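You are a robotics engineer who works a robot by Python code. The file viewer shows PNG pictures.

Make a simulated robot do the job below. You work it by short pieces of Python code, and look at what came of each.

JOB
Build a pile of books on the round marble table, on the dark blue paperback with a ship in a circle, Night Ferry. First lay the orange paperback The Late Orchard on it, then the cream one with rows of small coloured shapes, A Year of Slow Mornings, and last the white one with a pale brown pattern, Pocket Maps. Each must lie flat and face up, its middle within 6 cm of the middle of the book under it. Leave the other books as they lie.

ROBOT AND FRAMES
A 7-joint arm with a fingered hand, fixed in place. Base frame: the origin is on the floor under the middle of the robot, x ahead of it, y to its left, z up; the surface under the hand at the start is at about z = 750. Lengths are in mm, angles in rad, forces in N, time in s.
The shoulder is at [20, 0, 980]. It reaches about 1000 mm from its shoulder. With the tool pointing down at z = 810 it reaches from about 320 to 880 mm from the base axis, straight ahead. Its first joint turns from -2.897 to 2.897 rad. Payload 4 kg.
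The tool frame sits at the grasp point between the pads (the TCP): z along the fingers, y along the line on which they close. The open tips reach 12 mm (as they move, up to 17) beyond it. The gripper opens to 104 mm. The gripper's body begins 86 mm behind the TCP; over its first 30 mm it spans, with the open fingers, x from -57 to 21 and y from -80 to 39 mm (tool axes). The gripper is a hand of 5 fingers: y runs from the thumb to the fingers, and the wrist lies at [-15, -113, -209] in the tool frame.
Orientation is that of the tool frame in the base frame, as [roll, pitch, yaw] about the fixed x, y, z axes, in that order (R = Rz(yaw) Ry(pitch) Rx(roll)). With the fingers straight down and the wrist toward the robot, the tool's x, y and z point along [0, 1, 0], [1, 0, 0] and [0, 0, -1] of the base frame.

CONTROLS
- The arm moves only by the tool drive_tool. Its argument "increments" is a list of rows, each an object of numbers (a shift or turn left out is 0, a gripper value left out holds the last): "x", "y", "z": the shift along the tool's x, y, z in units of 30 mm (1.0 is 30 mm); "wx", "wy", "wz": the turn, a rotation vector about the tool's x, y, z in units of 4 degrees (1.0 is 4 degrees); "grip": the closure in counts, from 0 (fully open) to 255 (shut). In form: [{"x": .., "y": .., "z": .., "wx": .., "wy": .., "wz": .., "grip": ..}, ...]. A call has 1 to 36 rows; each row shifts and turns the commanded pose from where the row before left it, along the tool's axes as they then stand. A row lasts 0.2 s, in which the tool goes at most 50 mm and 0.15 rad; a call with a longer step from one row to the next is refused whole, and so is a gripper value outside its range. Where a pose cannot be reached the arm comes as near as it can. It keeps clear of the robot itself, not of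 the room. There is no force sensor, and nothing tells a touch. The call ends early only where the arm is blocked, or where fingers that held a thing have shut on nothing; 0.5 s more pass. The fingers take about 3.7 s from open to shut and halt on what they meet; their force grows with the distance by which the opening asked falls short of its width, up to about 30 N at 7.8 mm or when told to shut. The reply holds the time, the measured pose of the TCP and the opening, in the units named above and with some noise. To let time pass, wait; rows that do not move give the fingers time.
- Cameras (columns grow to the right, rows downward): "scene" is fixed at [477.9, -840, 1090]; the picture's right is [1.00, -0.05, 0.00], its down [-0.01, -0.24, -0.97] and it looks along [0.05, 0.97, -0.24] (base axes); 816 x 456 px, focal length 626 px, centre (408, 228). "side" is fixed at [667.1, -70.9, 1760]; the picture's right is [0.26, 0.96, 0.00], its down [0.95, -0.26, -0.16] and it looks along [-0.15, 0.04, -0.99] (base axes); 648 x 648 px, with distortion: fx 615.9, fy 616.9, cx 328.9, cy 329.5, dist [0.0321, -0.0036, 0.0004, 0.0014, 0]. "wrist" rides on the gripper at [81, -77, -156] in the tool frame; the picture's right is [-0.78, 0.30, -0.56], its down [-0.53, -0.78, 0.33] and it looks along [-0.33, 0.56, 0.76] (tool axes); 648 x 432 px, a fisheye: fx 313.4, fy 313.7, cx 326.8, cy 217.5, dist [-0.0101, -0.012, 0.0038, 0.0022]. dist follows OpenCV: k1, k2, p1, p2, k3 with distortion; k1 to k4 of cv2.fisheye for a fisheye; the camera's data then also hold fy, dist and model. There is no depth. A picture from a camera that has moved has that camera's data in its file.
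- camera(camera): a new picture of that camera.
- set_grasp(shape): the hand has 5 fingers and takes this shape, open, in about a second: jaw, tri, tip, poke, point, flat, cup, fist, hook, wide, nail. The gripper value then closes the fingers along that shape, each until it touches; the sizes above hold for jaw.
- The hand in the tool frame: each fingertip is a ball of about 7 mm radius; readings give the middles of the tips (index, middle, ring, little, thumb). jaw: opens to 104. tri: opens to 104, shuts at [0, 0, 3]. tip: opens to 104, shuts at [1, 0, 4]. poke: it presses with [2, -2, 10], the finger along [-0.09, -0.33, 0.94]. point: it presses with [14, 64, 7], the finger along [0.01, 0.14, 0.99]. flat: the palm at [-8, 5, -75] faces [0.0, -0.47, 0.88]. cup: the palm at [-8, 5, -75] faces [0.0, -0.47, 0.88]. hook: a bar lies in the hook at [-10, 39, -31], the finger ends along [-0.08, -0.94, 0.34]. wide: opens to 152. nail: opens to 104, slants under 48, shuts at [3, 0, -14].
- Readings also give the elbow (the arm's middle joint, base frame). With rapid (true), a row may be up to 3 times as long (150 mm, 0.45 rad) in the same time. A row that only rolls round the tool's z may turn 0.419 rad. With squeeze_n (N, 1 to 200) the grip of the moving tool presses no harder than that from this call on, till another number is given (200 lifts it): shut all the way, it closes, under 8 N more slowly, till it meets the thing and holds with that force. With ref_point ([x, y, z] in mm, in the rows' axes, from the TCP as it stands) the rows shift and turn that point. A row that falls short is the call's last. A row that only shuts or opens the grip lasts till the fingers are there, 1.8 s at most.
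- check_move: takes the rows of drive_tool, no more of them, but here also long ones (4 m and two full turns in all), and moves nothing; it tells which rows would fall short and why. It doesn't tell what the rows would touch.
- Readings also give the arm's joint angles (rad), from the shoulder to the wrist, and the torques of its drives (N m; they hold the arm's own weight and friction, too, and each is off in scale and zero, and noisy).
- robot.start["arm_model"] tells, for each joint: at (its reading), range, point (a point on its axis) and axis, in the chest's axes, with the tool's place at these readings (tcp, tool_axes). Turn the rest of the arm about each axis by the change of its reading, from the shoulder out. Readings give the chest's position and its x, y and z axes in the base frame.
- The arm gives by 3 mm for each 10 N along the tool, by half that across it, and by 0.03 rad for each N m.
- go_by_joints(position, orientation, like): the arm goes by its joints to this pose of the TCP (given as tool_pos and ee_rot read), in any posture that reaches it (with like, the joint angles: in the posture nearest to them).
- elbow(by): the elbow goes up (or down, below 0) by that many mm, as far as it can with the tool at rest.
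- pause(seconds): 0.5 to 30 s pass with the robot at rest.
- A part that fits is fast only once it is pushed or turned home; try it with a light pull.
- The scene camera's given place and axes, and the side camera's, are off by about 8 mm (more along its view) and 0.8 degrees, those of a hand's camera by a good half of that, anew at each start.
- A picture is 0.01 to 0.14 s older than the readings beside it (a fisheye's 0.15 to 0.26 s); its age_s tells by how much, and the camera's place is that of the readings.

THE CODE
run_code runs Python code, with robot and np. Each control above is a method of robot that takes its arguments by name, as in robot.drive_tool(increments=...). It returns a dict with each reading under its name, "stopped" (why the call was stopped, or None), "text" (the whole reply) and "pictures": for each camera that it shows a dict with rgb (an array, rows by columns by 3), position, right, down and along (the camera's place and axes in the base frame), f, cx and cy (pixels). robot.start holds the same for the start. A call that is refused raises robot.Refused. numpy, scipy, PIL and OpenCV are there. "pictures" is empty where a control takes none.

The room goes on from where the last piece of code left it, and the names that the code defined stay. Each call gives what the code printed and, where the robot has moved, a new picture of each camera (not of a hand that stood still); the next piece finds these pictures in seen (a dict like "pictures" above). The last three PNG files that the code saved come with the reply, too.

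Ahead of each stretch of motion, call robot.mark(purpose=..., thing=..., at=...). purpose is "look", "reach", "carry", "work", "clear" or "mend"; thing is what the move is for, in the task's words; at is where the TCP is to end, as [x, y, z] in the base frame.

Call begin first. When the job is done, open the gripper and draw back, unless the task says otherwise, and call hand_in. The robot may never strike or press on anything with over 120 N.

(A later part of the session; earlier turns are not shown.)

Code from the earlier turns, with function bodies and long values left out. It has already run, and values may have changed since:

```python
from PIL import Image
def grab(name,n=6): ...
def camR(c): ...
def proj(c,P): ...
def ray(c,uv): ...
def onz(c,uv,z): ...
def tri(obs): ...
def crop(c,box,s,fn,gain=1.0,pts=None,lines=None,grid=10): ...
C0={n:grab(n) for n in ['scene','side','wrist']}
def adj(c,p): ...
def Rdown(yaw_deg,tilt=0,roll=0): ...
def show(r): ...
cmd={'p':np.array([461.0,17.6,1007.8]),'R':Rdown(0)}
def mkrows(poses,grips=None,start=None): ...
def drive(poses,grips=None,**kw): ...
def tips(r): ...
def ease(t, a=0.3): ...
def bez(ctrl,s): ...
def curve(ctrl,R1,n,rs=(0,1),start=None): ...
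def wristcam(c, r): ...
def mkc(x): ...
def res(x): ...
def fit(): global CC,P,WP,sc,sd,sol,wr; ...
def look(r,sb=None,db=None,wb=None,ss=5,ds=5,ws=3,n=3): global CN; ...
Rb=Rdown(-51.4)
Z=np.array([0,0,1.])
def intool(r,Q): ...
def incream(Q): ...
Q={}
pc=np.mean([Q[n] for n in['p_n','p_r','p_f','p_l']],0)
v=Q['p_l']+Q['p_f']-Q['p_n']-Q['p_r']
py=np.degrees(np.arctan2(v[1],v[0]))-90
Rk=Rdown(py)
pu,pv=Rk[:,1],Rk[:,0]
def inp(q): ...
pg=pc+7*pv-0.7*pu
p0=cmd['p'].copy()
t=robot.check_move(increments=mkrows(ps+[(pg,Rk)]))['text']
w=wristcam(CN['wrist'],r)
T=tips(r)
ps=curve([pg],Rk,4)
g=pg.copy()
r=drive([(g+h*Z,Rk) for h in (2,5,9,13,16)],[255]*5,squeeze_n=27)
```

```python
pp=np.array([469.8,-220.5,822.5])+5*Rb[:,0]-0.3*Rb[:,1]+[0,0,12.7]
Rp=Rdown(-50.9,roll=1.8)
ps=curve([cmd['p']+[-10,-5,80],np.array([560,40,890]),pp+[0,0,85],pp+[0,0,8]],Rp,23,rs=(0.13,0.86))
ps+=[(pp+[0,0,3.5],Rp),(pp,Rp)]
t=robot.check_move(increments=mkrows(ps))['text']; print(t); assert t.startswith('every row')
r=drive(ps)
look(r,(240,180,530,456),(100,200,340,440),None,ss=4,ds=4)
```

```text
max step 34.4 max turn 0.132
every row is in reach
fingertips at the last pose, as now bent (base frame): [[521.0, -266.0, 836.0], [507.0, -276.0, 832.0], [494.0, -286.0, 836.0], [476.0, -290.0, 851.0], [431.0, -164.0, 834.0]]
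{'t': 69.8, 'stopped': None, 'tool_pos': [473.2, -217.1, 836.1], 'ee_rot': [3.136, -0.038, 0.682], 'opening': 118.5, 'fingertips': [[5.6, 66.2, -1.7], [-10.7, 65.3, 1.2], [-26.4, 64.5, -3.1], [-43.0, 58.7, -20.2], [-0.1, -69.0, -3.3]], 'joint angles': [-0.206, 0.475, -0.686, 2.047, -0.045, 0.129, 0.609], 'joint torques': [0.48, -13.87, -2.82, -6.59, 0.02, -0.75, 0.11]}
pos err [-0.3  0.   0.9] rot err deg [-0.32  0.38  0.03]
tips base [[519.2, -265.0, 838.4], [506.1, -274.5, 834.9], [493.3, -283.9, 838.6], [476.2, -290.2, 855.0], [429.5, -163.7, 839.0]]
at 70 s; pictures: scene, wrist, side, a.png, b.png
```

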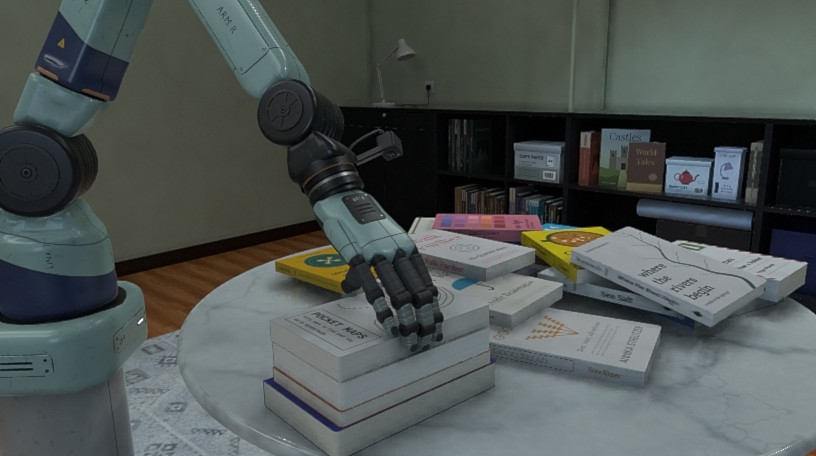

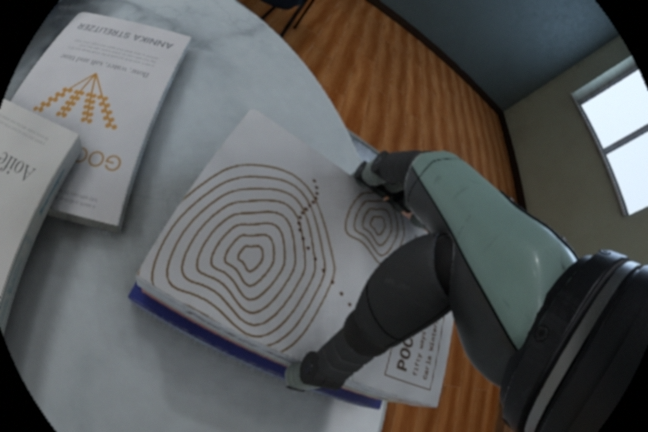

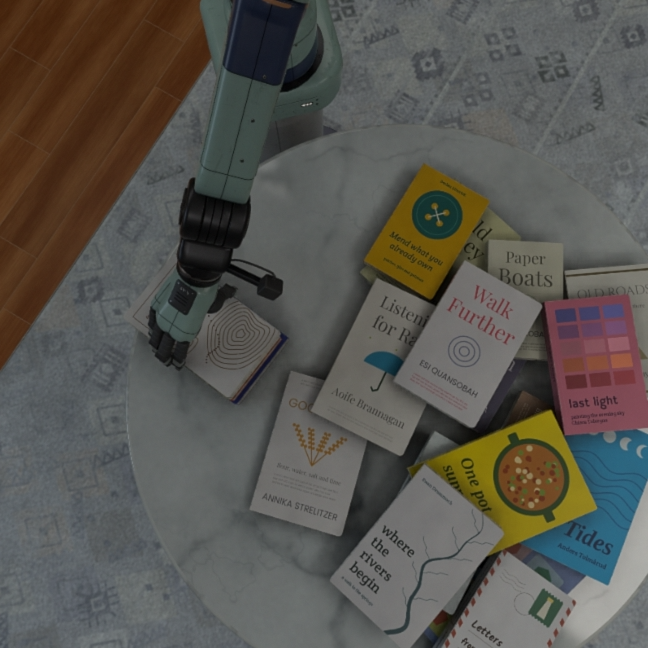

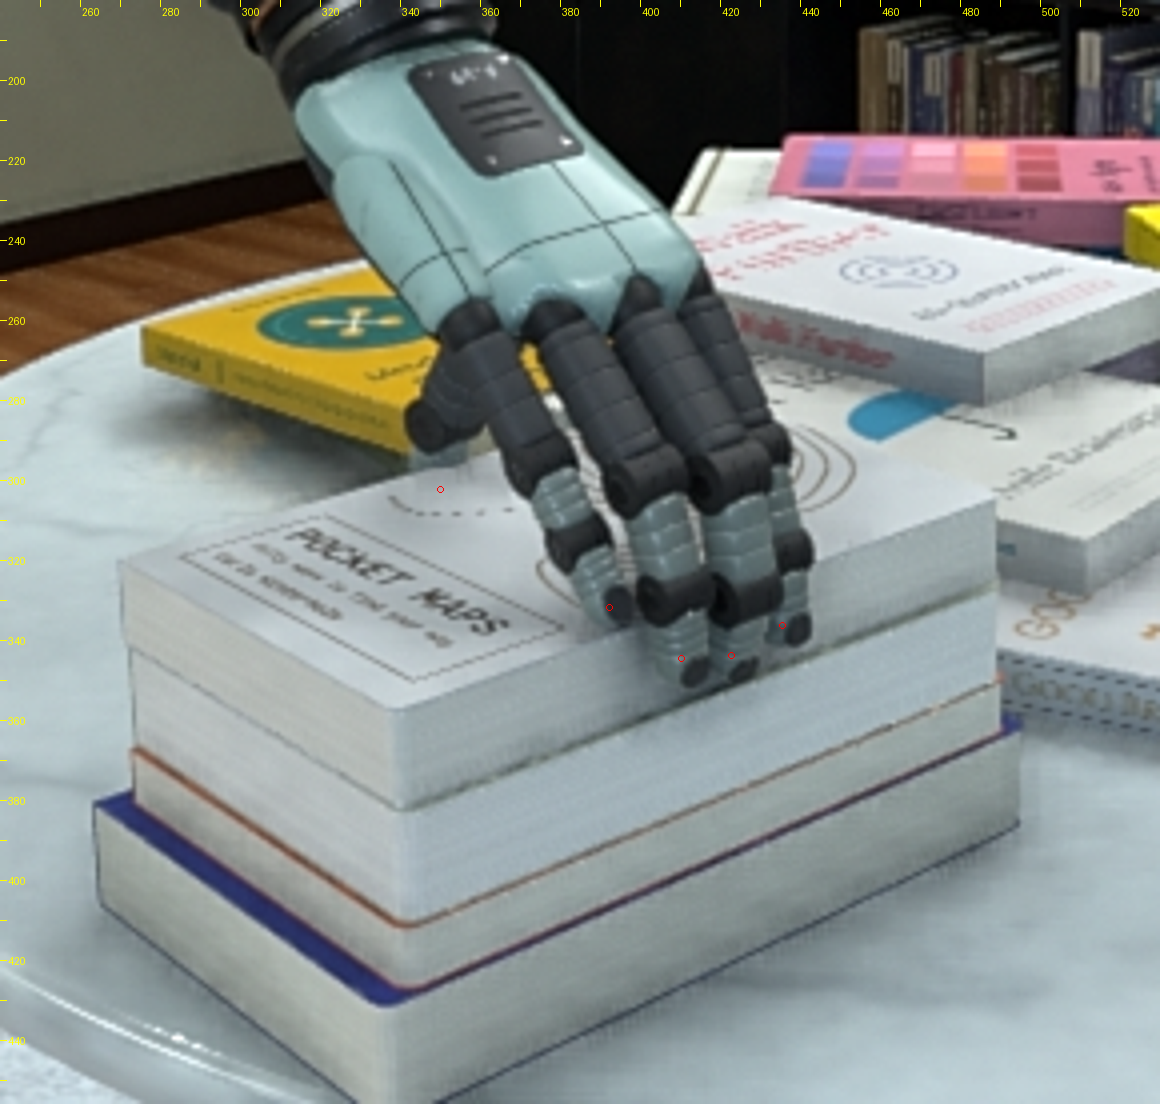

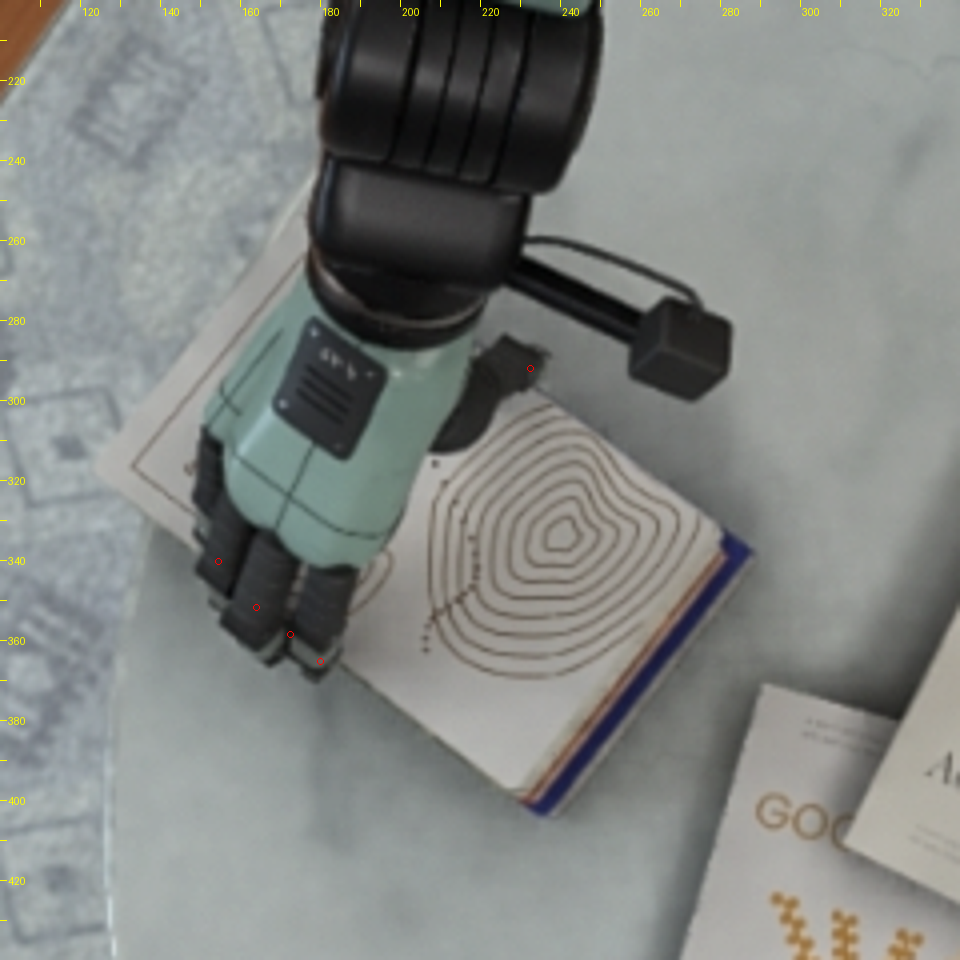

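```python
p0=cmd['p'].copy(); end=np.array([465,-110,1010.])
robot.mark(purpose='clear',thing='the pile of books',at=[float(v) for v in end])
ps=curve([p0+[0,0,120],end],Rdown(-25),9,rs=(0.25,1))
r=drive([(p0,cmd['R'])]+ps,[0]*10)
look(r,(240,230,530,456),(100,220,340,440),None,ss=4,ds=4)
a=C0['side']['rgb'].astype(float); b=CN['side']['rgb'].astype(float)
d=np.clip(np.abs(a-b)*4,0,255).astype(np.uint8)
Image.fromarray(np.concatenate([np.clip(b*1.6,0,255).astype(np.uint8),d],1)).save('c.png')
```

```text
max step 34.5 max turn 0.084
{'t': 73.5, 'stopped': None, 'tool_pos': [463.7, -110.1, 1008.6], 'ee_rot': [3.137, -0.004, 1.134], 'opening': 151.9, 'fingertips': [[6.0, 82.9, -15.1], [-11.0, 83.4, -12.6], [-27.1, 84.5, -17.7], [-44.7, 76.3, -35.6], [0.3, -83.3, -14.6]], 'joint angles': [-0.52, -0.035, -0.726, 1.981, -0.293, 0.565, 0.424], 'joint torques': [0.61, -8.45, 0.37, -10.3, -0.24, -1.09, 0.07]}
pos err [-1.3 -0.1 -1.4] rot err deg [-0.26  0.23  0.03]
tips base [[541.3, -139.8, 1024.1], [534.5, -155.4, 1021.5], [528.7, -170.4, 1026.6], [513.7, -182.9, 1044.4], [388.3, -74.6, 1022.8]]
at 73 s; pictures: scene, wrist, side, a.png, b.png, c.png
```

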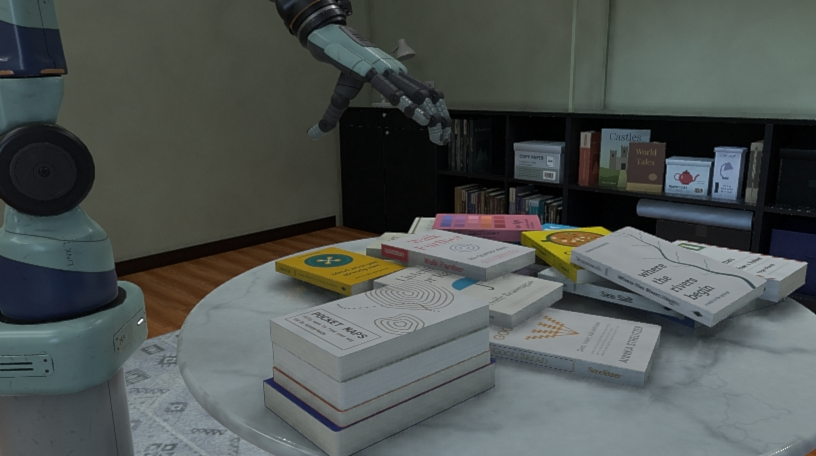

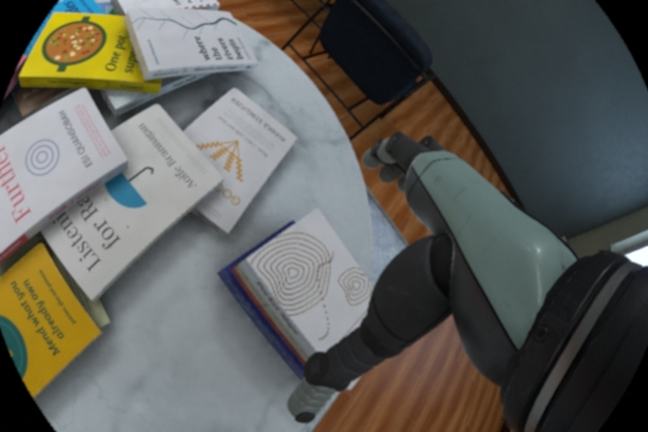

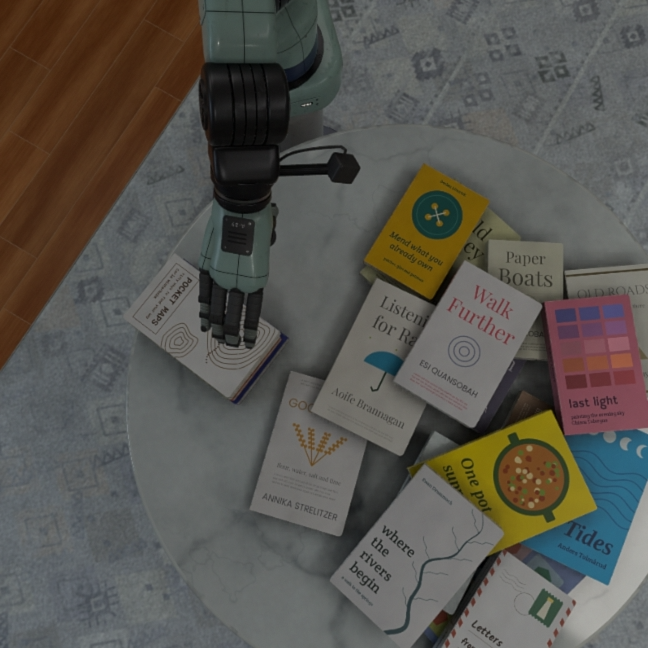

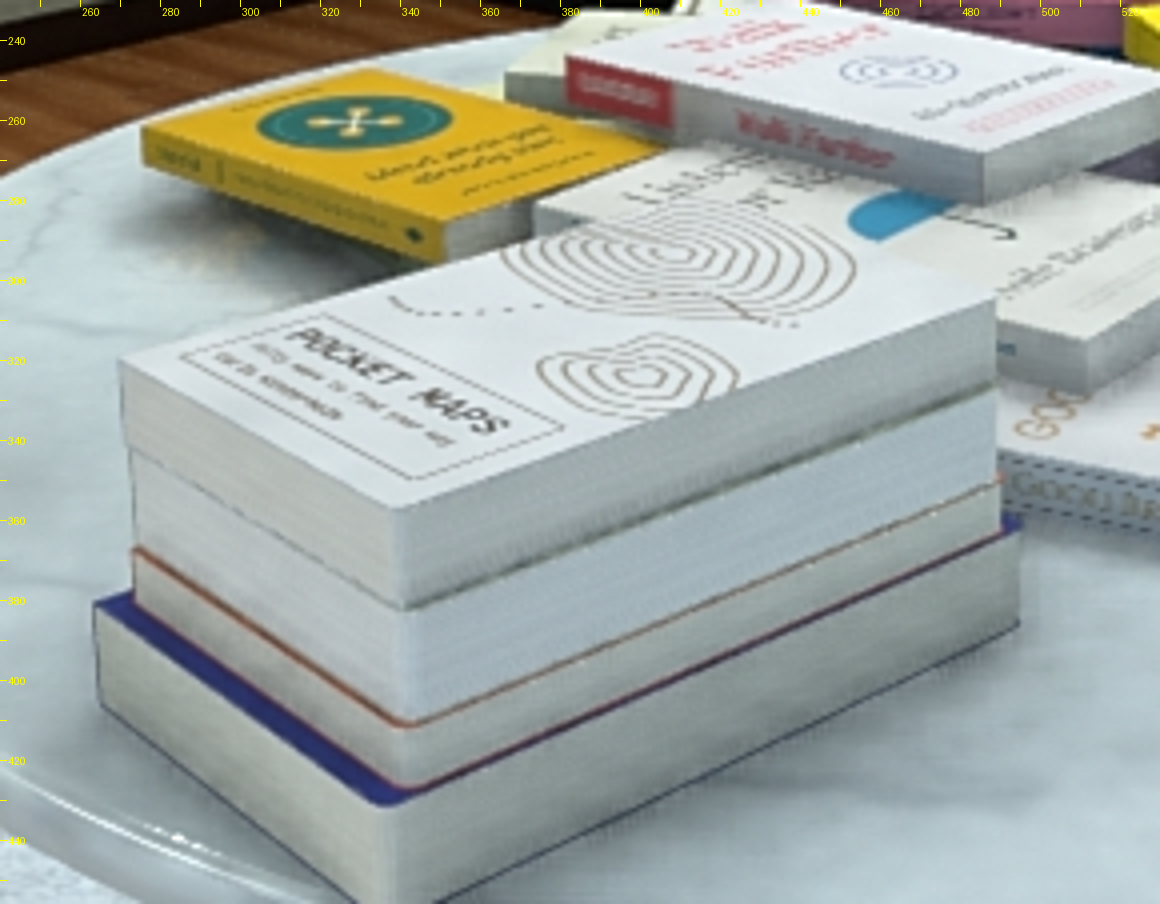

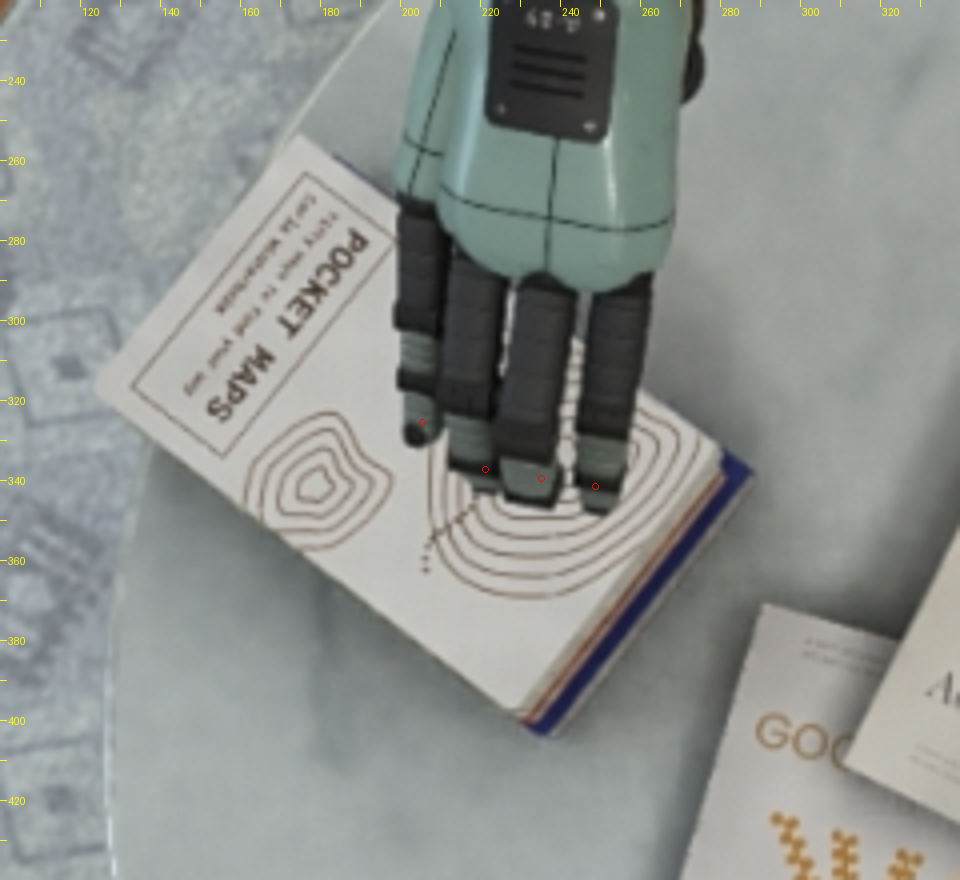

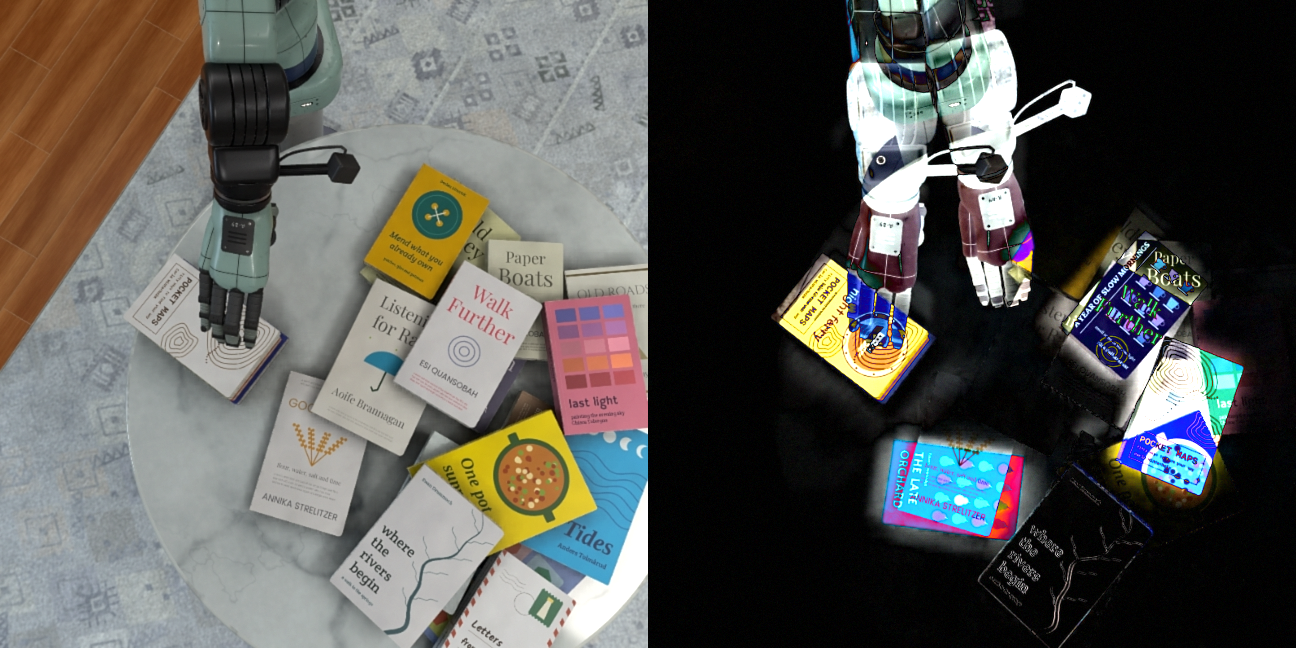

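Request:
hand_in()

```text
Handed in.
```

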